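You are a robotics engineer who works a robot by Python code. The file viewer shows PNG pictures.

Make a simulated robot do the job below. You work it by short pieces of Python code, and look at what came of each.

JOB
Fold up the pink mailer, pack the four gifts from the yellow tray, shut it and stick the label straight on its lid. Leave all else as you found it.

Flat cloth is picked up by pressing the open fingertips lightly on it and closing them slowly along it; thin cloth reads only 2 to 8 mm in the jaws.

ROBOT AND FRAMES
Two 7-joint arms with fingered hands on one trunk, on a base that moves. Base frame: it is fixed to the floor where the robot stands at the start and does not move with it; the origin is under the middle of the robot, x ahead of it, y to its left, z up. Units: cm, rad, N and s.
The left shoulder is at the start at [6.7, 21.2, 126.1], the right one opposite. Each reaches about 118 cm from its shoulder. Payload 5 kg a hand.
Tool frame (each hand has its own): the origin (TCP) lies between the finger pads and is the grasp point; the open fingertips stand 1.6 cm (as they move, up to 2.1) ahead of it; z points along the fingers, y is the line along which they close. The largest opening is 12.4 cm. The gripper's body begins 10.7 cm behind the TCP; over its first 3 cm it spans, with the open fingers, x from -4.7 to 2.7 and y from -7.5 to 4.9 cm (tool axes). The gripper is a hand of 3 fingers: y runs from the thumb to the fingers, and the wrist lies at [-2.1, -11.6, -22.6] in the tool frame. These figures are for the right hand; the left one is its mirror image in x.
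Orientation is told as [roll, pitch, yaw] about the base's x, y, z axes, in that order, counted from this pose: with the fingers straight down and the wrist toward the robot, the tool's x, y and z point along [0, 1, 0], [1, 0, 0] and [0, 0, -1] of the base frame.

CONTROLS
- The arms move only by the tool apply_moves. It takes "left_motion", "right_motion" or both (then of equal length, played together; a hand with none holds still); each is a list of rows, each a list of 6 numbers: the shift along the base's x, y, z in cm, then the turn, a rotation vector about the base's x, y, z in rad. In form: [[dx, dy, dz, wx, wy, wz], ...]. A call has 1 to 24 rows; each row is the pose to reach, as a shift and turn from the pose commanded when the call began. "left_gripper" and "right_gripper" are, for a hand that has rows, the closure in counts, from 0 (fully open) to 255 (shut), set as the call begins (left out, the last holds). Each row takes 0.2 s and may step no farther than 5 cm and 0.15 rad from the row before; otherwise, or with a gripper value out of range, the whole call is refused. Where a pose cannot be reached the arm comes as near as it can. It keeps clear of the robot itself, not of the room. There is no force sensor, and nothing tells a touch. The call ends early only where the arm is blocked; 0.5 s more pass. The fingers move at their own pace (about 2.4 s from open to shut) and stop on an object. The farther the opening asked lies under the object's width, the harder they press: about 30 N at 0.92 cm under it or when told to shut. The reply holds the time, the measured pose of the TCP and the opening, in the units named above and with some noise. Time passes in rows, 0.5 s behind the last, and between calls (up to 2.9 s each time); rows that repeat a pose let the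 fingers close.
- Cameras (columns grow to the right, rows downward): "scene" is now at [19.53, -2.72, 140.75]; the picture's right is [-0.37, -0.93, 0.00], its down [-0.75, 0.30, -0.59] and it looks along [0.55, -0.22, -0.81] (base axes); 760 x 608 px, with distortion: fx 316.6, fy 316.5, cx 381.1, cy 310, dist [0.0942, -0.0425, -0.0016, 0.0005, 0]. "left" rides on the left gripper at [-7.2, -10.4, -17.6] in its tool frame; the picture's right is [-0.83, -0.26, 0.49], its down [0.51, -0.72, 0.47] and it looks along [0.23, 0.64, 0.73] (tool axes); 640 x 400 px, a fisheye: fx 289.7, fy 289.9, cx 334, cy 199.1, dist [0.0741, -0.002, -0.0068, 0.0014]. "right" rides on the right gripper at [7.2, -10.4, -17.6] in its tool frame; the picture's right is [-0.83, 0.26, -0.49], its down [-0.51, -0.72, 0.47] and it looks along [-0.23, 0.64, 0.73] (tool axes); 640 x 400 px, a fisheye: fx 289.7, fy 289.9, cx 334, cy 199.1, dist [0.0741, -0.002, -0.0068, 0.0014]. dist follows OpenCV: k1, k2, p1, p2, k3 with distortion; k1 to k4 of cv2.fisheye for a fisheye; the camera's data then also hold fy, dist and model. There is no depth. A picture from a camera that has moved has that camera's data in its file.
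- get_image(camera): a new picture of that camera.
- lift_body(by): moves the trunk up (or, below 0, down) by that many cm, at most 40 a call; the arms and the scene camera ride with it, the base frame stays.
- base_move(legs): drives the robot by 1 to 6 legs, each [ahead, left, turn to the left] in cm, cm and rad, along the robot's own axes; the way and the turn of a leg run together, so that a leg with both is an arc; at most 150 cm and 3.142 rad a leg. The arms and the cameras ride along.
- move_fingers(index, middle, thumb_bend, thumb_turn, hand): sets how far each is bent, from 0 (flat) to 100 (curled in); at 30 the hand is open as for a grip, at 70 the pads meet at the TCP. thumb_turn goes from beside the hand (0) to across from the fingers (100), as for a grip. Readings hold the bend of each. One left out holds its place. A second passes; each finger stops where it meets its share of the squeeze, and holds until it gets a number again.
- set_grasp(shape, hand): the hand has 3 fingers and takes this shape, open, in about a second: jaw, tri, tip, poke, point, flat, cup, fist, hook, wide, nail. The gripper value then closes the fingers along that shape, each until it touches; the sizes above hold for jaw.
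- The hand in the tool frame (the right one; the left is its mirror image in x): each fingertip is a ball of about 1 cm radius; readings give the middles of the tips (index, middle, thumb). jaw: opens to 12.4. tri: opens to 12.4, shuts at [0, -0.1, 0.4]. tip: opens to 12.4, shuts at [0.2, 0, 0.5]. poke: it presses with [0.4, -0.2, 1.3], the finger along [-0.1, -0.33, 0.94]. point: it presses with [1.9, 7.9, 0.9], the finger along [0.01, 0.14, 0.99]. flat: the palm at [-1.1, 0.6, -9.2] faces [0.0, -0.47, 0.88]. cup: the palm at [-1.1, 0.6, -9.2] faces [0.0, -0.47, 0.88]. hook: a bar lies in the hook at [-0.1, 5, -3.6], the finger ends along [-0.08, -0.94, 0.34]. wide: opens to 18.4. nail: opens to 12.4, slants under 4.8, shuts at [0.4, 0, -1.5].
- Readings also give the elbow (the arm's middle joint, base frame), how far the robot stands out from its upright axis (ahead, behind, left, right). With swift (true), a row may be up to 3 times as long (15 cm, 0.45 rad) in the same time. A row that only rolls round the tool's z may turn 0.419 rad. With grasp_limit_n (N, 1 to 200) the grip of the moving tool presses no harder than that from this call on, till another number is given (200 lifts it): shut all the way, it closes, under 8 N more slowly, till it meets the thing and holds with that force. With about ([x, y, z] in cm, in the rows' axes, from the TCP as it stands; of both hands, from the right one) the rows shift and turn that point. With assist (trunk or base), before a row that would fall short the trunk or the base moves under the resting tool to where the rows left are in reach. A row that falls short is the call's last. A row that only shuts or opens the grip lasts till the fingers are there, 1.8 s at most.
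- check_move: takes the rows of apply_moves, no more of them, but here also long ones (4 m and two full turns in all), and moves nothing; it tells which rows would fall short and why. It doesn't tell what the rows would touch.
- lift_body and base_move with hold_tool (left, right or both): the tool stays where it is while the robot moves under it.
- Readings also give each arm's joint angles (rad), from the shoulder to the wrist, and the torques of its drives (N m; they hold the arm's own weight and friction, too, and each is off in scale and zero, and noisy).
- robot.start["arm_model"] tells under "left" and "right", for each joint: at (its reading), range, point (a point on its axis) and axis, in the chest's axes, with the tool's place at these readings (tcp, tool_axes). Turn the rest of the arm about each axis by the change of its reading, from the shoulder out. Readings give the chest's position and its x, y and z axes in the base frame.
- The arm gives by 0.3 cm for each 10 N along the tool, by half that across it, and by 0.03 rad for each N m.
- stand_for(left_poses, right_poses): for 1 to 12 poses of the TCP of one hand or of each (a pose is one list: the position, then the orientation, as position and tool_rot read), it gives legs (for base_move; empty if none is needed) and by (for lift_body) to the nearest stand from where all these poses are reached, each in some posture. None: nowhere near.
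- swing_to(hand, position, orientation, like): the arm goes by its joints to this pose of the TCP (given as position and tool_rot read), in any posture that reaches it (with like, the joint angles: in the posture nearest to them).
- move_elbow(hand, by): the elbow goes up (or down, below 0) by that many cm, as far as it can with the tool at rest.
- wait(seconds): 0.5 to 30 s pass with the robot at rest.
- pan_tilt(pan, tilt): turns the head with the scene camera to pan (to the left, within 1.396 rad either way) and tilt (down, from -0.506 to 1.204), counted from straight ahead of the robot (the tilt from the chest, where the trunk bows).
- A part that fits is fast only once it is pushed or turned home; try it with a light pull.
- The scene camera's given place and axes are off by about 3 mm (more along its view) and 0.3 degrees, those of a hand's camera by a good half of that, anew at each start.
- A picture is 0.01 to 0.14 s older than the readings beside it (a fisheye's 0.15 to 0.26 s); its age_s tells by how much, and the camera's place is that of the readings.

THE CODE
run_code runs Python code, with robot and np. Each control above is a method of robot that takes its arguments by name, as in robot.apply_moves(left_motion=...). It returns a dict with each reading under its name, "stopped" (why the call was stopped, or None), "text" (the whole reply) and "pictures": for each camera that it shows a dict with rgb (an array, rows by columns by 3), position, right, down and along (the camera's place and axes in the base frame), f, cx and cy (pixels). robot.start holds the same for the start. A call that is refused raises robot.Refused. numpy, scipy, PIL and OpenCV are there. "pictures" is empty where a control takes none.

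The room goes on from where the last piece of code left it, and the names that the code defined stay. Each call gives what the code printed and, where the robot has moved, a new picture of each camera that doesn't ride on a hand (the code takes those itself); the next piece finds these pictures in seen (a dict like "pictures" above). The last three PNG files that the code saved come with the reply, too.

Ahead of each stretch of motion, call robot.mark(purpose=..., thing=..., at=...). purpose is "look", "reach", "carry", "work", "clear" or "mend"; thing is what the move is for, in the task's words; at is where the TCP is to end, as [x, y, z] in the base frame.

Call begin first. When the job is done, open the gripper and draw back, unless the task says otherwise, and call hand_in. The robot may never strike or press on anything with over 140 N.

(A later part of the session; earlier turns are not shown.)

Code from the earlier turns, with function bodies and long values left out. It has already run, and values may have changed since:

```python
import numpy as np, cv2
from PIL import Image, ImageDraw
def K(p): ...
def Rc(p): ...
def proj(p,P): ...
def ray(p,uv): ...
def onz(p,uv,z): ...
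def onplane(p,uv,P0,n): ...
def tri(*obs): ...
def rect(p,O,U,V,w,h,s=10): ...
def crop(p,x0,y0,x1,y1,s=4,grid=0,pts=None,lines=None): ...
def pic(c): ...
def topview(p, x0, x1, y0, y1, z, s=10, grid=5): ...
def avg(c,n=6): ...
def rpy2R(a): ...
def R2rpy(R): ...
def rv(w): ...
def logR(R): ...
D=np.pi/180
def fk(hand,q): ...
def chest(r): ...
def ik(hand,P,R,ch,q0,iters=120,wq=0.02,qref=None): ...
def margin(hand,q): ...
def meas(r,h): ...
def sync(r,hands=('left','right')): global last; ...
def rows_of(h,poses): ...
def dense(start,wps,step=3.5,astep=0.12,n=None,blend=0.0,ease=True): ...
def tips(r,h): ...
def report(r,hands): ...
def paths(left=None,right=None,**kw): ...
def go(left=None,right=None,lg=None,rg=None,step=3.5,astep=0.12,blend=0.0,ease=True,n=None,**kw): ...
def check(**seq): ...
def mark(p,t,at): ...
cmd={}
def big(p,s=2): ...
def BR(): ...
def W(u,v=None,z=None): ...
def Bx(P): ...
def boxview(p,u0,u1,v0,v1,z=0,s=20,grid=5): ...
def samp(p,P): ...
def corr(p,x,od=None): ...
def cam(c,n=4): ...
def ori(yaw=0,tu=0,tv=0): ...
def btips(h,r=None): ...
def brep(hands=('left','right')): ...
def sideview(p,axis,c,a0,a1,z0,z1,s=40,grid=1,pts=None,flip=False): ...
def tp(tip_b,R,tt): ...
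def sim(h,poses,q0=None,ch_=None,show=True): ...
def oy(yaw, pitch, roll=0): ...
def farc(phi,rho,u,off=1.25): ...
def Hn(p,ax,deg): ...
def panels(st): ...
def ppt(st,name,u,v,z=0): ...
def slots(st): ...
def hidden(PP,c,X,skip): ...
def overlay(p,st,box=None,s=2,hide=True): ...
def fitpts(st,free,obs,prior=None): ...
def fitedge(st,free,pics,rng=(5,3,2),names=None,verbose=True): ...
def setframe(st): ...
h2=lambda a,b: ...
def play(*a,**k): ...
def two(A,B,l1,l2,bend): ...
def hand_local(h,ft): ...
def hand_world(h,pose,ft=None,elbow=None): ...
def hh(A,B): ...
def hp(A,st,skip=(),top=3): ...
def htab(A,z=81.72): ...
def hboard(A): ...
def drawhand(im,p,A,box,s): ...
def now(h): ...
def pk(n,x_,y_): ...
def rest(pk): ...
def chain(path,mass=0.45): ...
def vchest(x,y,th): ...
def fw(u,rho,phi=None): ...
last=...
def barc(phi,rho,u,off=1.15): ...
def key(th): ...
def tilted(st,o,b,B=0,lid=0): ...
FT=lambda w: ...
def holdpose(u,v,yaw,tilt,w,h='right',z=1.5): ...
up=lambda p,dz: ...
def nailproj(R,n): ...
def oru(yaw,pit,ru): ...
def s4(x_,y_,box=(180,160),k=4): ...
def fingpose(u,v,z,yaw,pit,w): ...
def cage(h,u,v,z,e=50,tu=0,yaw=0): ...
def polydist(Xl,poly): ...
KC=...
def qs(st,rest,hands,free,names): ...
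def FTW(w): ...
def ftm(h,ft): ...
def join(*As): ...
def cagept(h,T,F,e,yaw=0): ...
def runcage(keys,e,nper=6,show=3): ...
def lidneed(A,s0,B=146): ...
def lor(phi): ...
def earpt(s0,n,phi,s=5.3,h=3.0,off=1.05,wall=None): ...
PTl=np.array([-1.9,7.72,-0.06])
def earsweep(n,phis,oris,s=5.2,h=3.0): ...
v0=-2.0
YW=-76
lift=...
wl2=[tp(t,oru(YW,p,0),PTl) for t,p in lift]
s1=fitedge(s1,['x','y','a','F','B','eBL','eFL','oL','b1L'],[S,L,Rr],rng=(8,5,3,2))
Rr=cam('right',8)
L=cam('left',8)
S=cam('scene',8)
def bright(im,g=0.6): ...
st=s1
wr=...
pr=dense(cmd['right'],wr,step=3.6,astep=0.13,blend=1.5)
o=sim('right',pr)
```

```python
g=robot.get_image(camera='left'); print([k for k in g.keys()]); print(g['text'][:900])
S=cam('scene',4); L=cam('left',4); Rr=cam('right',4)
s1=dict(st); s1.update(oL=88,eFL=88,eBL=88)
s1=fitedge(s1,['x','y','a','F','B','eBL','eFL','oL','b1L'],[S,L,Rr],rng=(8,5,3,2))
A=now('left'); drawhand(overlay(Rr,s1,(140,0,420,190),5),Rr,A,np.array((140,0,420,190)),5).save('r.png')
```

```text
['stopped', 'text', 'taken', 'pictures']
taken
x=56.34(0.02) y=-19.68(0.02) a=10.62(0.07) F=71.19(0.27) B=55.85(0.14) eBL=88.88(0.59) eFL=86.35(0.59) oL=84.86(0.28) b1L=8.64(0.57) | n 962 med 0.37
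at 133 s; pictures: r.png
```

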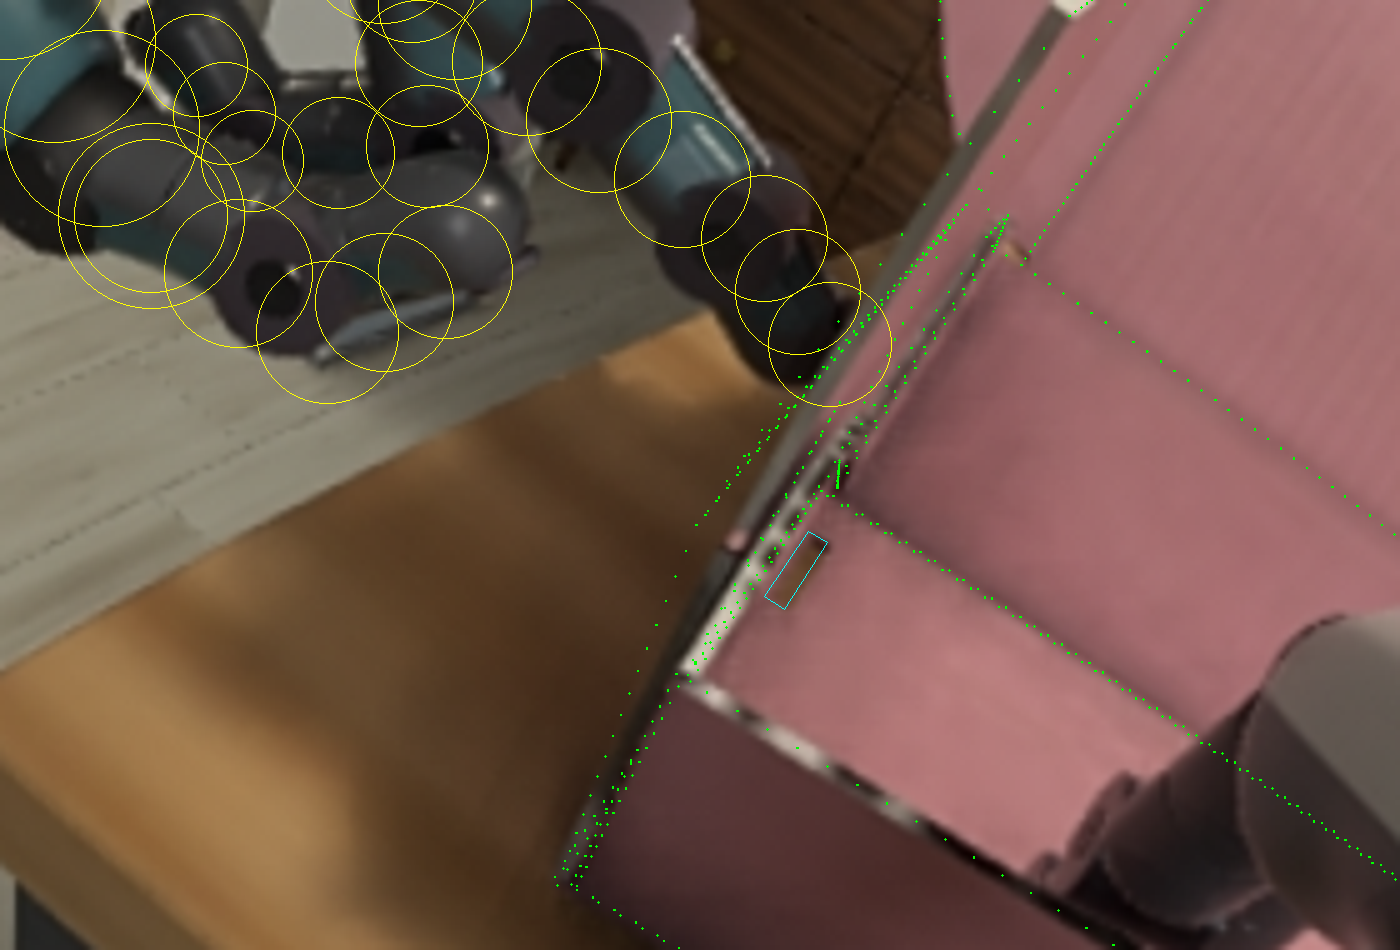

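```python
def campose(h):
    p=robot.get_image(camera=h)['pictures'][h]; m=1 if h=='right' else -1
    C=np.array([[-0.83,0.26*m,-0.49*m],[-0.51*m,-0.72,0.47],[-0.23*m,0.64,0.73]])
    return p
p=campose('left'); print({k:v for k,v in p.items() if k!='rgb'})
P0,R0_=meas(last,'left'); print('camera from last reading',P0+R0_@[-7.2,-10.4,-17.6],'from cmd',cmd['left'][0]+cmd['left'][1]@[-7.2,-10.4,-17.6])
print('along last',R0_@[0.23,0.64,0.73],'cmd',cmd['left'][1]@[0.23,0.64,0.73])
r=robot.check_move(left_motion=[[0,0,0,0,0,0]]); print(r['text']); print([k for k in r.keys()])
print('tips last',tips(last,'left').round(1))
```

```text
{'position': array([ 23.1 , -39.67,  90.77]), 'right': array([ 0.4735, -0.7036, -0.5298]), 'down': array([-0.4037,  0.3612, -0.8405]), 'along': array([ 0.7828,  0.6119, -0.1131]), 'f': 289.7, 'cx': 334.0, 'cy': 199.1, 'fy': 289.9, 'dist': array([ 0.0741, -0.002 , -0.0068,  0.0014]), 'model': 'fisheye', 'age_s': 0.231}
camera from last reading [ 23.34241592 -39.46377207  90.59205164] from cmd [ 23.70265287 -39.25468911  90.48592269]
along last [ 0.779168    0.60374495 -0.1542377 ] cmd [ 0.77184603  0.60564956 -0.18122451]
every row is in reach
left fingertips at the last pose, as now bent (base frame): [[44.5, -24.2, 88.1], [32.9, -25.8, 88.0], [39.8, -26.8, 88.0]]
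['stopped', 'text', 'every row is in reach', 'left fingertips at the last pose, as now bent (base frame)', 'pictures']
tips last [[ 44.7 -24.1  90. ]
 [ 32.7 -25.8  88.4]
 [ 39.5 -26.7  88.5]]
at 135 s; pictures: scene
```

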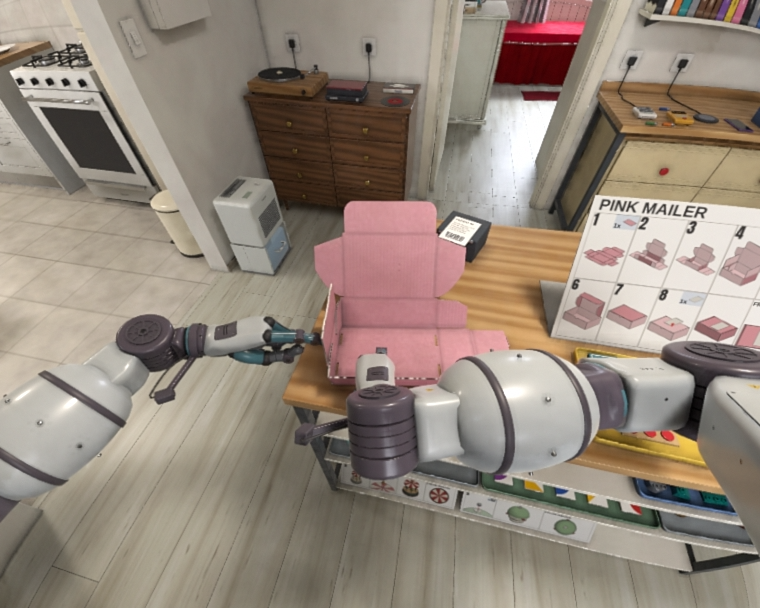

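```python
wr[-1]=cage('right',21.5,0.8,4.0,35)
mark('reach','pink mailer: right ears',wr[-1][0])
r=go(right=wr,step=3.6,astep=0.13,blend=1.5)
r=robot.set_grasp(shape='wide',hand='right'); last=r; report(r,['left','right'])
S=cam('scene',4); L=cam('left',4); Rr=cam('right',4); brep()
s1.update(oL=88,b1L=1,b2L=1)
s1=fitedge(s1,['x','y','a','F','B','eBL','eFL','oL','eFR','eBR','oR'],[S,L,Rr],rng=(8,5,3,2))
A=now('right'); b=np.array((300,230,640,430)); drawhand(overlay(S,s1,tuple(b),4),S,A,b,4).save('s.png'); crop(S,*b,4).save('s2.png'); overlay(Rr,s1).save('r.png')
```

```text
right P [ 77.19 -15.06  85.98] rpy [ 55.1   0.  100.6] err [-0.1  -0.11  0.06] [-0.   0.1  0. ] w 11.74 elb [128. -45. 122.] marg 0.48
left P [ 37.87 -25.11  84.6 ] rpy [ -1.3 -42.2  25.6] err [-0.15 -0.31  1.58] [ 0.9 -4.2  0.2] w 0.0 elb [  7. -76.  96.] marg 0.65
right P [ 77.21 -15.05  85.99] rpy [ 55.1   0.  100.6] err [-0.08 -0.1   0.07] [-0.   0.1 -0. ] w 17.65 elb [128. -45. 121.] marg 0.48
left TCP [-19.12  -1.93   2.68] cmd [-18.91  -1.65   1.1 ] tips [[-12.99, -2.32, 8.09], [-24.61, -1.77, 7.17], [-18.08, -3.91, 7.61]] tool [[-1.95, 7.94, -0.05], [1.42, -0.88, -6.9], [-2.25, 3.68, -3.27]] bend [27.0, 100.0, 100.0, 87.0]
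right TCP [21.4   0.72  4.07] cmd [21.5  0.8  4. ] tips [[22.44, 10.69, 5.75], [23.67, 10.63, 3.78], [22.85, -9.46, 5.08]] tool [[0.79, 9.98, -1.8], [-1.53, 9.92, -1.68], [0.0, -10.17, -1.77]] bend [16.0, 17.0, 0.0, 100.0]
x=56.23(0.02) y=-19.81(0.01) a=10.46(0.06) F=71.68(0.19) B=55.67(0.10) eBL=87.56(0.66) eFL=81.91(3.31) oL=88.97(0.17) eFR=-8.74(0.42) eBR=1.09(0.89) oR=2.29(0.28) | n 1387 med 0.35
at 140 s; pictures: scene, s.png, s2.png, r.png
```

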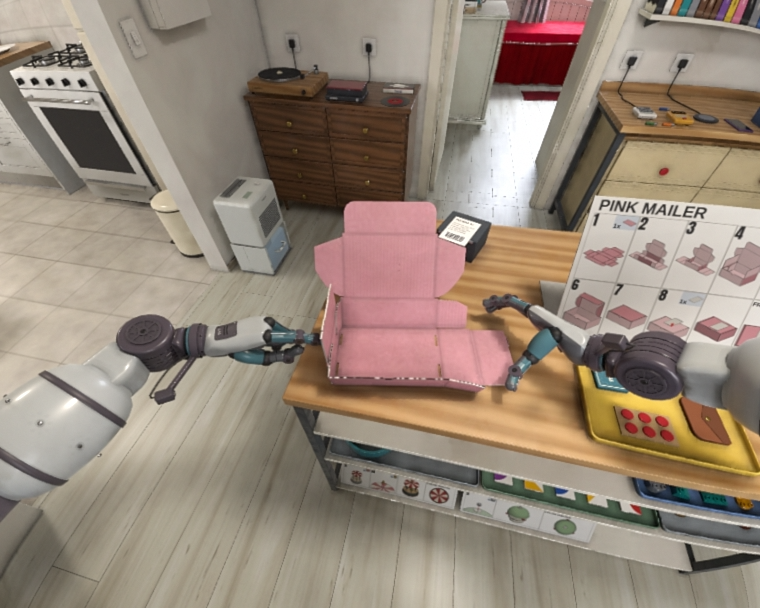

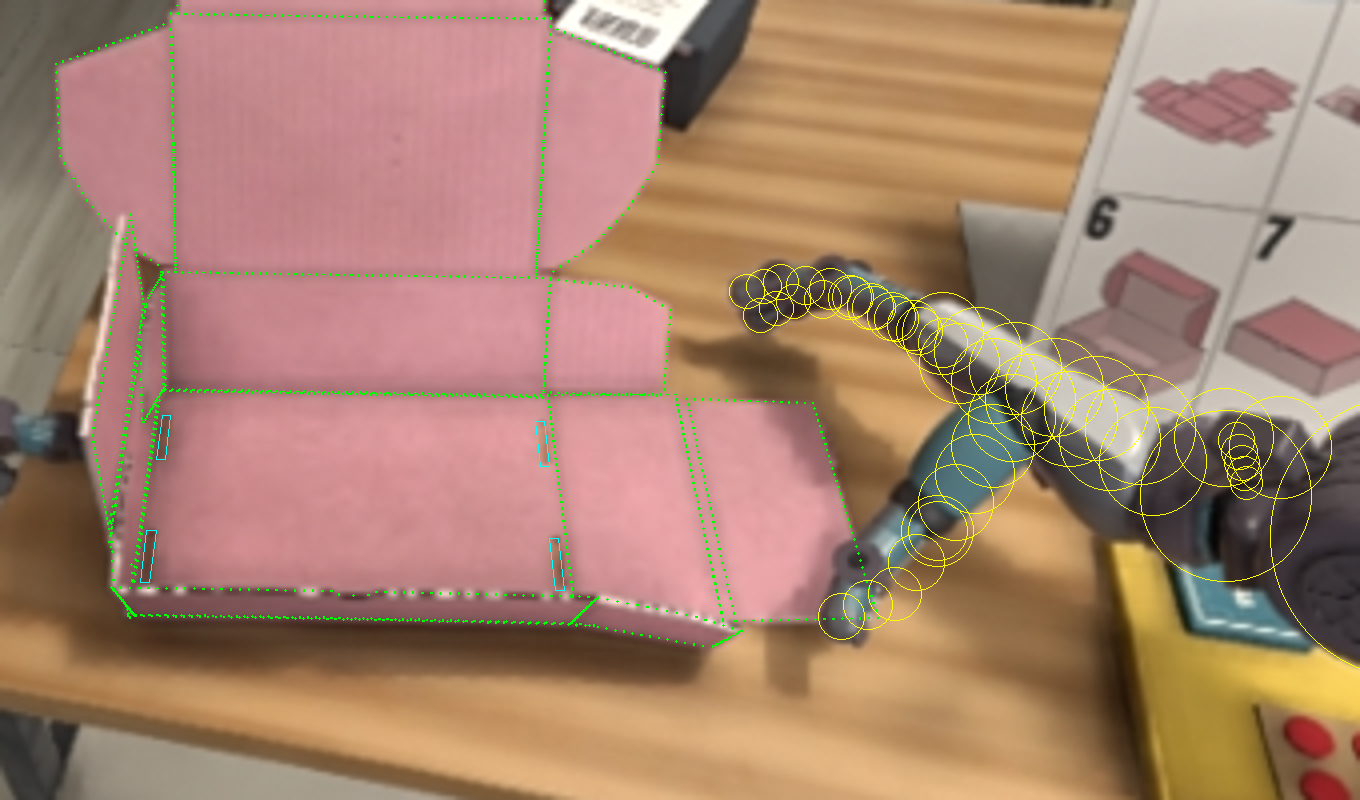

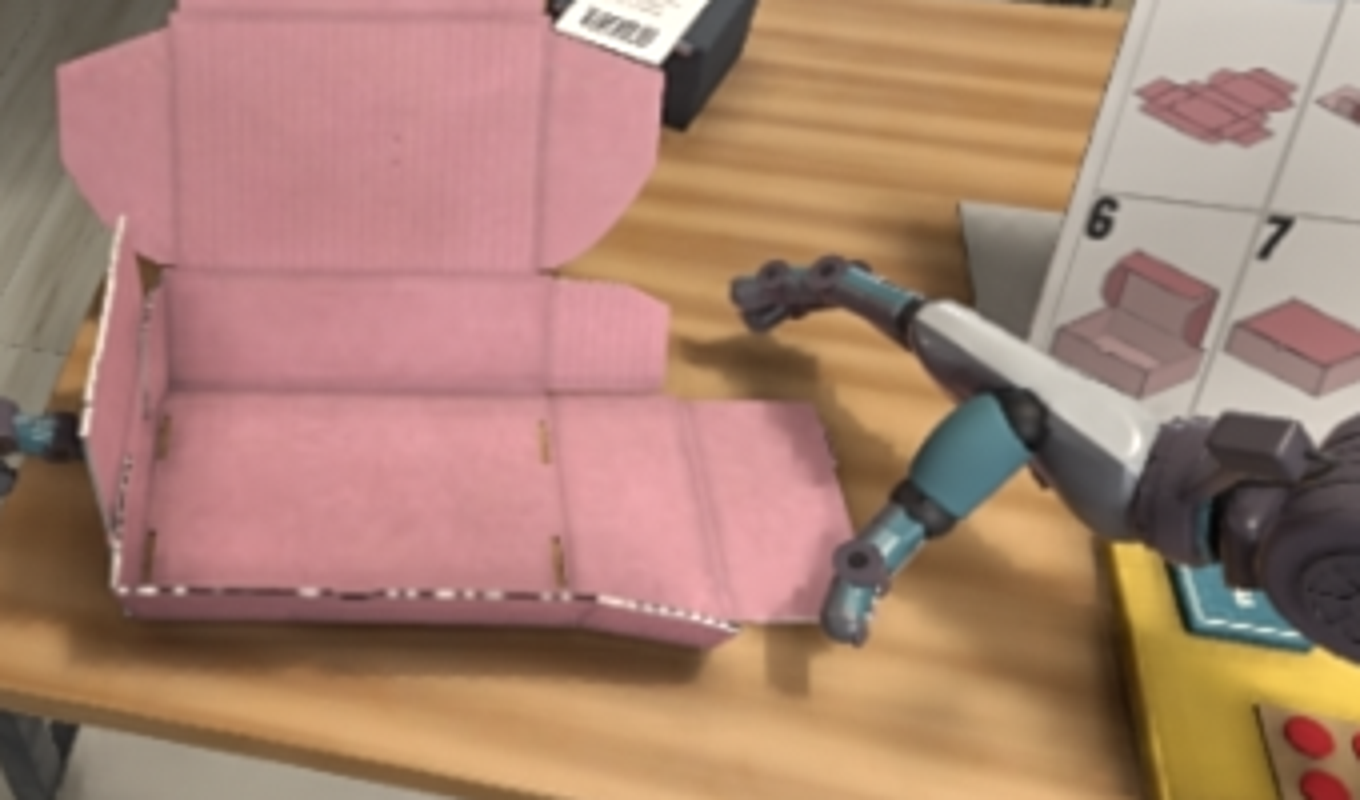

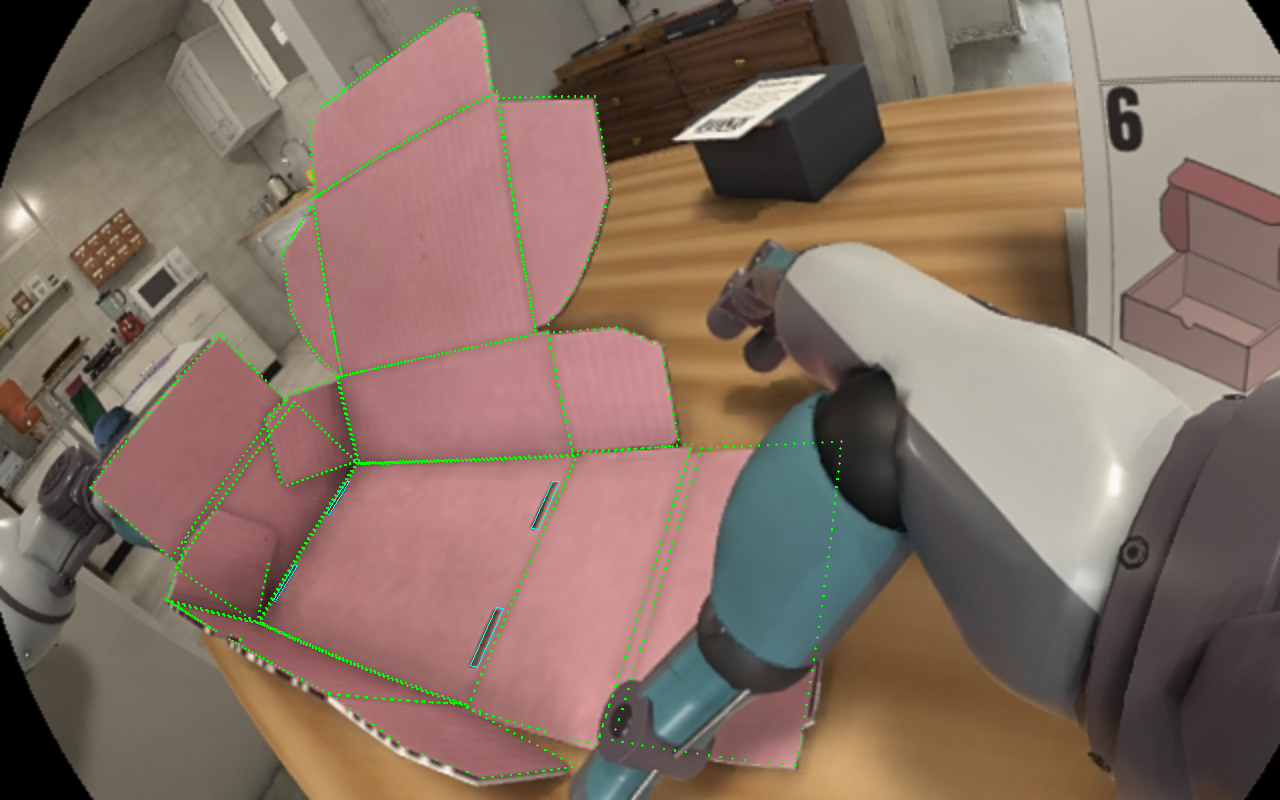

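```python
st=s1; st['eFL']=87; setframe(st)
src=open('lib5.py').read().replace("P=two(B,T,6.6,l2,-1); I=two(P,T,3.6,2.6,-1)","""P=two(B,T,6.6,l2,-1); I=two(P,T,3.6,2.6,-1)
    k=np.clip((-T[1]-6.5)/3.5,0,1); P=P*(1-k)+k*(B+(T-B)*.52); I=I*(1-k)+k*(B+(T-B)*.8+[0,.25,.2])""")
open('lib5.py','w').write(src); exec(src)
src='''
def FTW(w):
    z=np.interp(w,[0,10,12.4,15,18.1],[.5,.5,.4,-.45,-1.77])
    return [[0.83,w/2+.95,z],[-1.57,w/2+.95,z],[0,-w/2-1.1,z-.1]]
def two3(h,T,F,zdir):
    """pose and opening for thumb tip T and mean finger tip F (box frame); fingers point about along zdir"""
    T=np.array(T,float);F=np.array(F,float); d=F-T; w=np.sqrt(d@d-.37**2)-2.05; ft=ftm(h,FTW(w))
    def frame(y,z):
        y=y/np.linalg.norm(y); z=z-y*(z@y); z/=np.linalg.norm(z); return np.array([np.cross(y,z),y,z]).T
    dl=(ft[0]+ft[1])/2-ft[2]
    R=BR()@frame(d,np.array(zdir,float))@frame(dl,np.array([0,0,1.])).T
    return (W(T)-R@ft[2],R),w
def runkeys(h,keys,s0,fr,names,nper=8,show=4,rest=None):
    K_=np.array([np.r_[k[0],k[1],k[2]] for k in keys],float); t=np.linspace(0,len(K_)-1,(len(K_)-1)*nper+1); hands=[];inf=[]
    for x in t:
        k=np.array([np.interp(x,np.arange(len(K_)),K_[:,i]) for i in range(K_.shape[1])])
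        p,w=two3(h,k[:3],k[3:6],k[6:9]); hands.append(hand_world(h,p,ftm(h,FTW(w)))); inf.append((x,w))
    o=qs(s0,rest or s0,hands,fr,names)
    for i in range(0,len(o),show):
        s,_,c=o[i]; print('k %.2f w %.1f'%inf[i],{k:round(s[k]) for k in fr},c,htab(hands[i])[0])
    return o
'''
open('lib7.py','w').write(src); exec(src)
E=lambda e:(-np.cos(e*D),0,-np.sin(e*D))
keys=[([22.8,-9.5,5.0],[23.0,10.65,4.8],E(35)),
([19.5,-12.4,3.6],[22.5,7.5,4.0],E(32)),
([16.0,-12.2,3.2],[21.5,7.2,3.6],E(30)),
([15.6,-7.6,3.2],[20.8,11.8,3.4],E(30)),
([15.2,-7.6,3.2],[16.4,12.4,3.3],E(30)),
([14.6,-5.8,3.4],[16.2,8.2,3.9],E(30)),
([13.6,-4.2,3.8],[14.8,5.0,4.6],E(32)),
([11.6,-3.6,4.0],[12.2,4.0,5.0],E(34)),
([13.5,-6.0,3.8],[14.5,7.0,4.3],E(30)),
([12.8,-9.4,3.5],[12.8,10.7,3.4],E(26)),
([10.6,-9.4,3.5],[9.5,10.7,3.4],E(25)),
([9.8,-8.8,3.8],[8.6,8.8,4.0],E(25))]
KC.update(F=.5,B=.5)
o=runkeys('right',keys,st,['F','B','eFR','eBR','dR'],['F','B','eFR','eBR','dR','lid'],nper=12,show=6)
```

```text
k 0.00 w 18.1 {'F': 72, 'B': 56, 'eFR': -9, 'eBR': 1, 'dR': 0} [] 3.0
k 0.50 w 18.0 {'F': 72, 'B': 56, 'eFR': -9, 'eBR': 1, 'dR': 0} [] 2.6
k 1.00 w 18.1 {'F': 72, 'B': 56, 'eFR': -9, 'eBR': 1, 'dR': 0} [] 2.2
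k 1.50 w 18.1 {'F': 72, 'B': 56, 'eFR': -9, 'eBR': 1, 'dR': 0} [] 2.0
k 2.00 w 18.1 {'F': 73, 'B': 56, 'eFR': -3, 'eBR': 1, 'dR': 0} [('eFR', 'thumb', 28, 0.2)] 1.8
k 2.50 w 18.1 {'F': 76, 'B': 56, 'eFR': 13, 'eBR': 1, 'dR': 0} [('eFR', 'thumb', 28, 0.6)] 1.7
k 3.00 w 18.0 {'F': 75, 'B': 56, 'eFR': 31, 'eBR': 1, 'dR': 0} [('eFR', 'thumb', 29, 0.3), ('eFR', 'thumb', 30, 0.3)] 1.6
k 3.50 w 17.9 {'F': 75, 'B': 56, 'eFR': 34, 'eBR': 1, 'dR': 0} [('eFR', 'thumb', 29, 0.3), ('eFR', 'thumb', 30, 0.3)] 1.5
k 4.00 w 18.0 {'F': 75, 'B': 56, 'eFR': 37, 'eBR': 1, 'dR': 0} [('eFR', 'thumb', 29, 0.3), ('eFR', 'thumb', 30, 0.3)] 1.5
k 4.50 w 15.0 {'F': 77, 'B': 61, 'eFR': 40, 'eBR': 20, 'dR': 0} [('eFR', 'thumb', 32, 1.1), ('eBR', 'index', 6, 0.6)] 1.8
k 5.00 w 12.0 {'F': 76, 'B': 62, 'eFR': 53, 'eBR': 35, 'dR': 0} [('eFR', 'thumb', 32, 1.3), ('eBR', 'index', 10, 0.8)] 2.1
k 5.50 w 9.6 {'F': 75, 'B': 61, 'eFR': 66, 'eBR': 56, 'dR': 0} [('eFR', 'thumb', 32, 1.4), ('eBR', 'index', 10, 1.1)] 2.4
k 6.00 w 7.3 {'F': 74, 'B': 58, 'eFR': 76, 'eBR': 72, 'dR': 0} [('eFR', 'thumb', 32, 1.4), ('eBR', 'index', 10, 1.1)] 2.8
k 6.50 w 6.4 {'F': 72, 'B': 56, 'eFR': 89, 'eBR': 86, 'dR': 0} [('eFR', 'thumb', 32, 1.7), ('eBR', 'index', 10, 1.3)] 3.0
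k 7.00 w 5.6 {'F': 70, 'B': 55, 'eFR': 100, 'eBR': 98, 'dR': 0} [('eFR', 'thumb', 32, 1.7), ('eBR', 'index', 10, 1.3)] 3.1
k 7.50 w 8.3 {'F': 72, 'B': 56, 'eFR': 89, 'eBR': 86, 'dR': 0} [('eFR', 'thumb', 32, 1.7), ('eBR', 'index', 10, 1.3)] 2.8
k 8.00 w 11.0 {'F': 72, 'B': 56, 'eFR': 72, 'eBR': 69, 'dR': 0} [] 2.5
k 8.50 w 14.5 {'F': 75, 'B': 62, 'eFR': 58, 'eBR': 63, 'dR': 0} [('eFR', 'thumb', 32, 0.9), ('eBR', 'index', 10, 1.4)] 2.0
k 9.00 w 18.0 {'F': 72, 'B': 60, 'eFR': 49, 'eBR': 48, 'dR': 0} [('eBR', 'index', 10, 0.6)] 1.5
k 9.50 w 18.1 {'F': 83, 'B': 69, 'eFR': 55, 'eBR': 52, 'dR': 0} [('F', 'thumb', 31, 0.5), ('B', 'index', 9, 0.5), ('eFR', 'thumb', 29, 0.3), ('eFR', 'thumb', 30, 0.3), ('eFR', 'thumb', 31, 1.4), ('eBR', 'index', 9, 0.5)] 1.5
k 10.00 w 18.1 {'F': 103, 'B': 80, 'eFR': 51, 'eBR': 55, 'dR': 0} [('F', 'thumb', 29, 1.1), ('F', 'thumb', 30, 1.1), ('B', 'index', 6, 1.0), ('eFR', 'thumb', 29, 1.1), ('eFR', 'thumb', 30, 1.1), ('eBR', 'index', 2, 0.4), ('eBR', 'index', 6, 1.0)] 1.5
k 10.50 w 16.8 {'F': 104, 'B': 88, 'eFR': 49, 'eBR': 57, 'dR': 0} [('F', 'thumb', 29, 1.0), ('F', 'thumb', 30, 1.0), ('eFR', 'thumb', 29, 1.0), ('eFR', 'thumb', 30, 1.0), ('eBR', 'index', 4, 2.2), ('eBR', 'index', 5, 2.2)] 1.8
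k 11.00 w 15.6 {'F': 104, 'B': 99, 'eFR': 49, 'eBR': 47, 'dR': 0} [('F', 'thumb', 29, 0.9), ('F', 'thumb', 30, 0.9), ('B', 'index', 4, 0.9), ('B', 'index', 5, 0.9), ('eFR', 'thumb', 29, 0.9), ('eFR', 'thumb', 30, 0.9), ('eBR', 'index', 4, 0.9), ('eBR', 'index', 5, 0.9), ('dR', 'index', 2, 3.3), ('dR', 'index', 3, 19.1)] 2.1
at 140 s; pictures: none, as the robot has not moved
```

```python
k1=[([19.5,-12.3,3.6],[22.5,7.6,4.0],E(32)),([16.0,-12.1,3.2],[21.5,7.3,3.6],E(30)),([15.5,-7.6,3.2],[20.8,11.8,3.4],E(29)),([14.9,-7.7,3.2],[15.8,12.4,3.3],E(27))]
wr=[two3('right',*k)[0] for k in k1]; print([round(two3('right',*k)[1],1) for k in k1])
pr=dense(cmd['right'],wr,step=2.2,astep=0.1,blend=0.8); o=sim('right',pr)
cl=[(htab(hand_world('right',p,None,o[i,8:11])),hboard(hand_world('right',p,None,o[i,8:11])),Bx(p[0]+p[1]@[-2.1,-11.6,-22.6]).round(1)) for i,p in enumerate(pr)]
for c in cl: print(c)
if min(c[1][0] for c in cl)>2 and o[:,0].max()<0.1:
    mark('work','pink mailer: fold the right ears in',pr[-1][0]); r=play(right=pr)
    S=cam('scene',4); Rr=cam('right',4); brep()
    s1=dict(st); s1.update(eFR=38,F=74)
    s1=fitedge(s1,['x','y','a','F','B','oL','eFR','eBR'],[S,Rr],rng=(8,5,3,2))
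    b=np.array((300,230,640,430)); overlay(S,s1,tuple(b),4).save('s.png'); overlay(Rr,s1).save('r.png')
```

```text
[np.float64(18.1), np.float64(18.1), np.float64(18.1), np.float64(18.1)]
right maxerr 0.0 min margins [1.24 1.21 0.48 0.32 0.52 1.48 2.38] elbow end [125. -41. 116.] min z 116.0
((2.8, 'middle'), (6.9, 'palm'), array([ 40.6, -11.9,  14.7]))
((2.4, 'middle'), (8.7, 'palm'), array([ 38.7, -15.1,  13.5]))
((2.0, 'middle'), (10.0, 'middle'), array([ 36.2, -17.6,  12.5]))
((1.7, 'middle'), (10.8, 'middle'), array([ 33.8, -18.4,  11.9]))
((1.6, 'middle'), (10.4, 'palm'), array([ 33.6, -16.3,  11.8]))
((1.6, 'middle'), (9.9, 'palm'), array([ 33.4, -14.3,  11.6]))
((1.5, 'middle'), (10.5, 'palm'), array([ 33.9, -12.5,  11.3]))
((1.4, 'middle'), (10.9, 'palm'), array([ 34.2, -10.8,  10.9]))
((1.4, 'middle'), (11.0, 'palm'), array([ 34.3, -10.1,  10.7]))
right P [ 69.15 -14.83  84.65] rpy [63.  -1.4 97.9] err [-0.06  0.04  0.13] [ 0.   0.  -0.3] w 18.36 elb [125. -41. 116.] marg 0.5
left TCP [-18.98  -1.84   2.67] cmd [-18.82  -1.59   1.1 ] tips [[-12.86, -2.22, 8.07], [-24.47, -1.67, 7.17], [-17.94, -3.81, 7.6]] tool [[-1.95, 7.94, -0.05], [1.42, -0.88, -6.9], [-2.25, 3.68, -3.27]] bend [27.0, 100.0, 100.0, 87.0]
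right TCP [13.61  2.56  2.73] cmd [13.66  2.51  2.6 ] tips [[15.47, 12.64, 4.72], [16.4, 12.58, 2.35], [14.99, -7.96, 3.38]] tool [[0.92, 10.2, -2.05], [-1.61, 10.13, -1.8], [-0.04, -10.43, -2.07]] bend [14.0, 16.0, 0.0, 100.0]
x=56.28(0.02) y=-19.78(0.01) a=10.71(0.06) F=80.87(0.23) B=55.80(0.08) oL=88.88(0.16) eFR=36.20(0.41) eBR=5.55(1.71) | n 1173 med 0.33
at 143 s; pictures: scene, s.png, r.png
```

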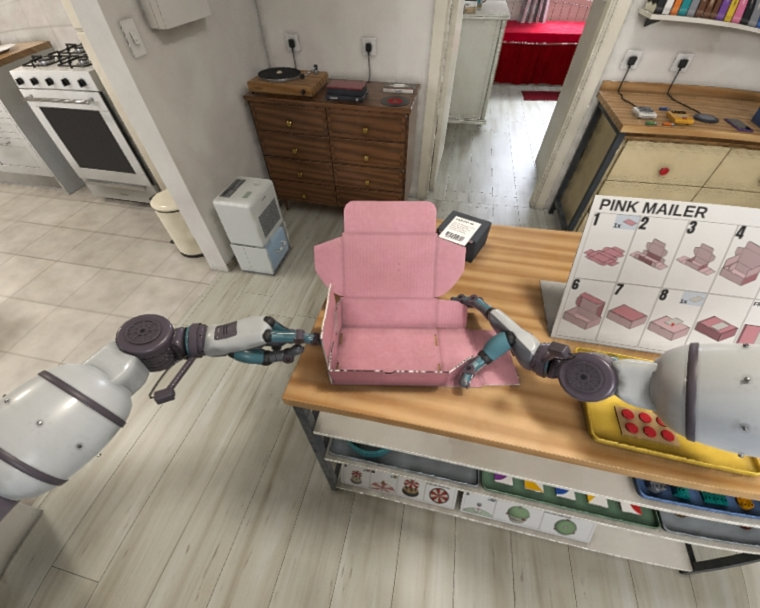

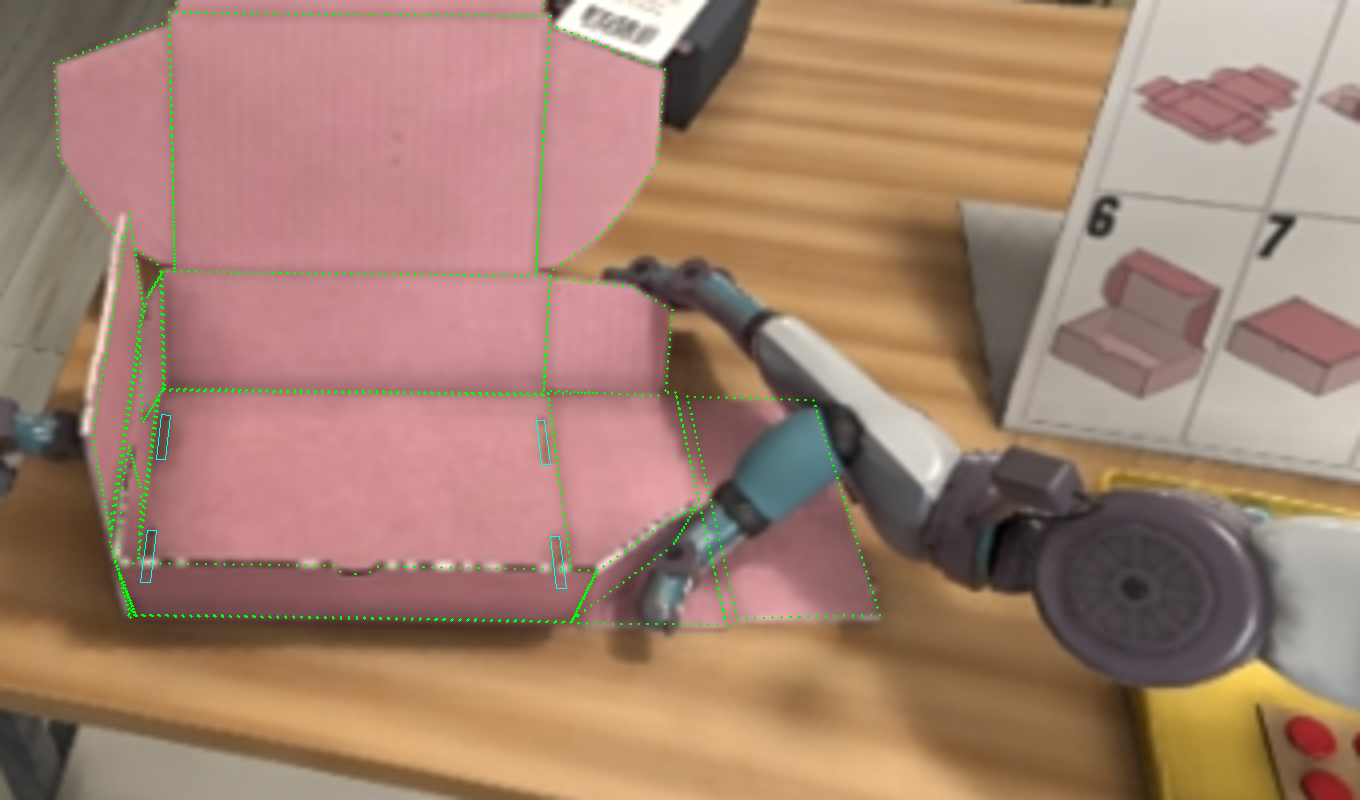

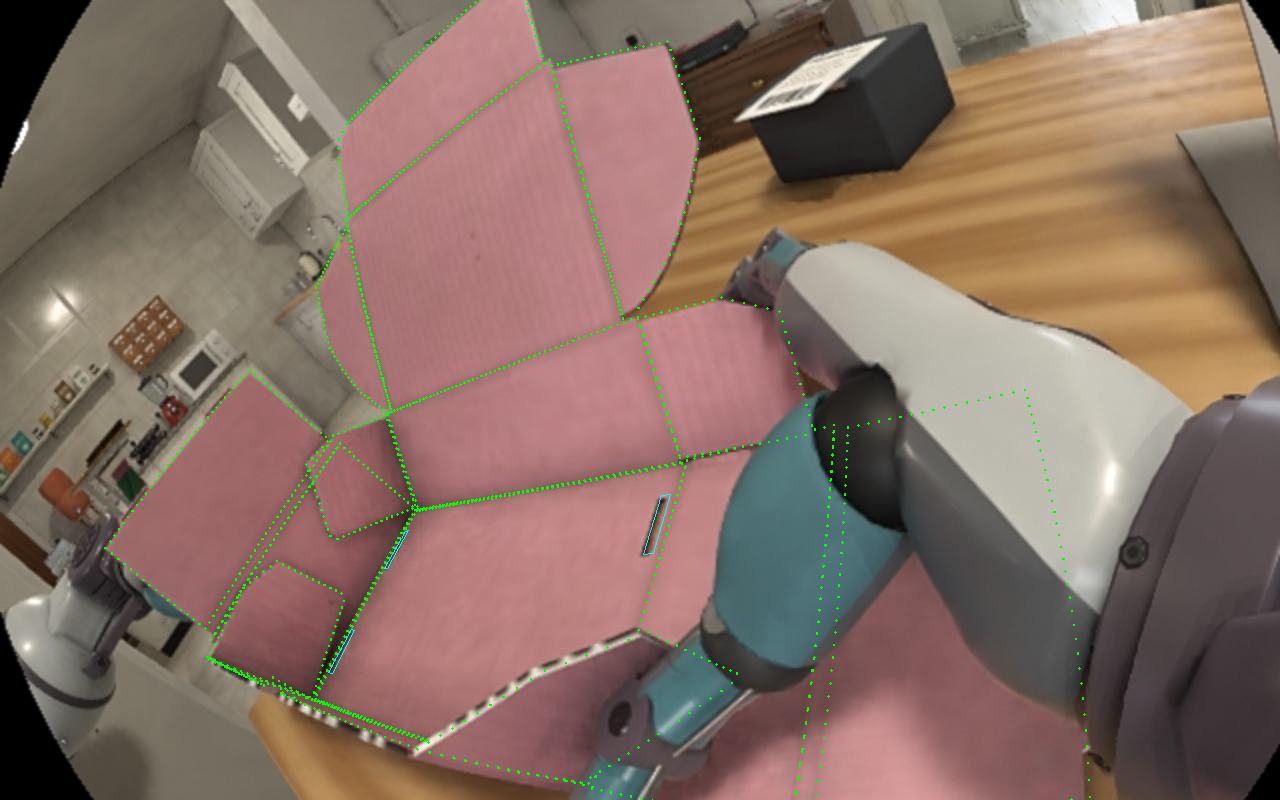

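```python
st=s1; setframe(st); rest=dict(st); rest.update(F=72,eFR=10,eBR=2)
T0=btips('right')[2]; F0=btips('right')[:2].mean(0)
keys=[(T0,F0,E(27)),
([14.6,-5.8,3.1],[15.6,8.2,3.7],E(30)),
([13.4,-4.0,3.1],[14.2,4.8,4.2],E(36)),
([11.2,-3.0,3.0],[11.4,3.6,4.4],E(46)),
([8.8,-3.3,2.8],[8.6,4.0,4.0],E(56)),
([7.2,-4.6,2.5],[6.8,5.8,3.4],E(62)),
([6.7,-5.3,2.4],[6.4,6.4,3.2],E(64))]
o=runkeys('right',keys,st,['F','B','eFR','eBR','dR'],['F','B','eFR','eBR','dR','lid'],nper=12,show=4,rest=rest)
```

```text
k 0.00 w 18.5 {'F': 78, 'B': 58, 'eFR': 36, 'eBR': 8, 'dR': 0} [('eFR', 'thumb', 28, 0.6), ('eBR', 'index', 6, 0.3)] 1.7
k 0.33 w 16.4 {'F': 76, 'B': 60, 'eFR': 37, 'eBR': 15, 'dR': 0} [('eFR', 'thumb', 29, 0.3), ('eFR', 'thumb', 30, 0.3), ('eBR', 'index', 6, 0.5)] 1.7
k 0.67 w 14.2 {'F': 77, 'B': 61, 'eFR': 43, 'eBR': 27, 'dR': 0} [('eFR', 'thumb', 32, 1.3), ('eBR', 'index', 6, 0.5)] 1.8
k 1.00 w 12.0 {'F': 76, 'B': 63, 'eFR': 53, 'eBR': 38, 'dR': 0} [('eFR', 'thumb', 32, 1.3), ('eBR', 'index', 10, 1.0)] 1.9
k 1.33 w 10.3 {'F': 75, 'B': 62, 'eFR': 62, 'eBR': 55, 'dR': 0} [('eFR', 'thumb', 32, 1.5), ('eBR', 'index', 10, 1.4)] 2.1
k 1.67 w 8.6 {'F': 74, 'B': 59, 'eFR': 71, 'eBR': 69, 'dR': 0} [('eFR', 'thumb', 32, 1.5), ('eBR', 'index', 10, 1.4)] 2.2
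k 2.00 w 6.8 {'F': 73, 'B': 57, 'eFR': 78, 'eBR': 78, 'dR': 0} [('eFR', 'thumb', 32, 1.5), ('eBR', 'index', 10, 1.3)] 2.2
k 2.33 w 6.1 {'F': 72, 'B': 56, 'eFR': 88, 'eBR': 89, 'dR': 0} [('eFR', 'thumb', 32, 1.7), ('eBR', 'index', 10, 1.4)] 2.2
k 2.67 w 5.4 {'F': 71, 'B': 55, 'eFR': 97, 'eBR': 99, 'dR': 0} [('eFR', 'thumb', 32, 1.7), ('eBR', 'index', 10, 1.4)] 2.1
k 3.00 w 4.7 {'F': 71, 'B': 54, 'eFR': 104, 'eBR': 107, 'dR': 0} [('eFR', 'thumb', 32, 1.7), ('eBR', 'index', 10, 1.4)] 2.1
k 3.33 w 4.9 {'F': 70, 'B': 53, 'eFR': 113, 'eBR': 116, 'dR': 0} [('eFR', 'thumb', 32, 1.9), ('eBR', 'index', 10, 1.5)] 2.0
k 3.67 w 5.1 {'F': 69, 'B': 53, 'eFR': 122, 'eBR': 124, 'dR': 0} [('eFR', 'thumb', 32, 2.0), ('eBR', 'index', 10, 1.6)] 2.0
k 4.00 w 5.3 {'F': 69, 'B': 53, 'eFR': 130, 'eBR': 132, 'dR': 0} [('eFR', 'thumb', 32, 2.0), ('eBR', 'index', 10, 1.6)] 1.9
k 4.33 w 6.4 {'F': 68, 'B': 52, 'eFR': 137, 'eBR': 140, 'dR': 0} [('eFR', 'thumb', 32, 2.1), ('eBR', 'index', 10, 1.7)] 1.8
k 4.67 w 7.4 {'F': 68, 'B': 51, 'eFR': 144, 'eBR': 147, 'dR': 0} [('eFR', 'thumb', 32, 2.2), ('eBR', 'index', 10, 1.8)] 1.7
k 5.00 w 8.4 {'F': 67, 'B': 50, 'eFR': 151, 'eBR': 154, 'dR': 0} [('eFR', 'thumb', 32, 2.3), ('eBR', 'index', 10, 1.8)] 1.6
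k 5.33 w 8.8 {'F': 67, 'B': 49, 'eFR': 154, 'eBR': 156, 'dR': 0} [('eFR', 'thumb', 32, 2.3), ('eBR', 'index', 10, 1.8)] 1.6
k 5.67 w 9.2 {'F': 66, 'B': 49, 'eFR': 157, 'eBR': 158, 'dR': 0} [('eFR', 'thumb', 32, 2.3), ('eBR', 'index', 10, 0.7), ('eBR', 'middle', 21, 1.7)] 1.5
k 6.00 w 9.7 {'F': 66, 'B': 48, 'eFR': 160, 'eBR': 161, 'dR': 0} [('eFR', 'thumb', 32, 2.4), ('eBR', 'middle', 21, 2.9)] 1.5
at 143 s; pictures: none, as the robot has not moved
```

```python
kp=[cmd['right']]+[two3('right',*k)[0] for k in keys[1:]]
def timed(kp,ns):
    out=[]
    for a,b,n in zip(kp[:-1],kp[1:],ns): out+=dense(a,[b],n=n,ease=False)
    return out
pr=timed(kp[:5],[5,4,3,3]); o=sim('right',pr+timed(kp[4:],[3,2]))
mark('work','pink mailer: fold the right ears in',pr[-1][0]); r=play(right=pr,rg=int(255*(1-5.2/18.4)))
S=cam('scene',4); Rr=cam('right',4); brep()
s1=dict(st); s1.update(eFR=130,eBR=130,F=72,B=54)
s1=fitedge(s1,['x','y','a','F','B','oL','eFR','eBR'],[S,Rr],rng=(8,5,3,2))
b=np.array((300,230,640,430)); overlay(S,s1,tuple(b),4).save('s.png'); overlay(Rr,s1).save('r.png')
```

```text
right maxerr 4.61 min margins [0.7  1.19 0.   0.26 0.   1.28 2.39] elbow end [111. -27. 131.] min z 117.0
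right P [ 65.01 -17.85  86.  ] rpy [ 34.1 -12.  104. ] err [ 0.14 -0.03  0.2 ] [ 0.4  0.4 -0.2] w 4.39 elb [119. -32. 126.] marg 0.01
left TCP [-19.07  -1.83   2.67] cmd [-18.88  -1.53   1.1 ] tips [[-12.96, -2.25, 8.09], [-24.57, -1.64, 7.15], [-18.05, -3.81, 7.6]] tool [[-1.95, 7.94, -0.05], [1.42, -0.88, -6.9], [-2.25, 3.68, -3.27]] bend [27.0, 100.0, 100.0, 87.0]
right TCP [8.93 0.28 4.08] cmd [8.8  0.33 3.88] tips [[7.86, 3.35, 4.79], [9.71, 3.92, 3.6], [8.85, -2.74, 3.04]] tool [[0.76, 3.21, 0.47], [-1.5, 3.41, 0.46], [-0.01, -3.16, 0.47]] bend [56.0, 54.0, 57.0, 100.0]
x=56.44(0.02) y=-19.77(0.02) a=10.90(0.05) F=79.40(0.20) B=69.45(0.14) oL=88.29(0.15) eFR=132.51(0.37) eBR=131.99(0.71) | n 1048 med 0.49
at 147 s; pictures: scene, s.png, r.png
```

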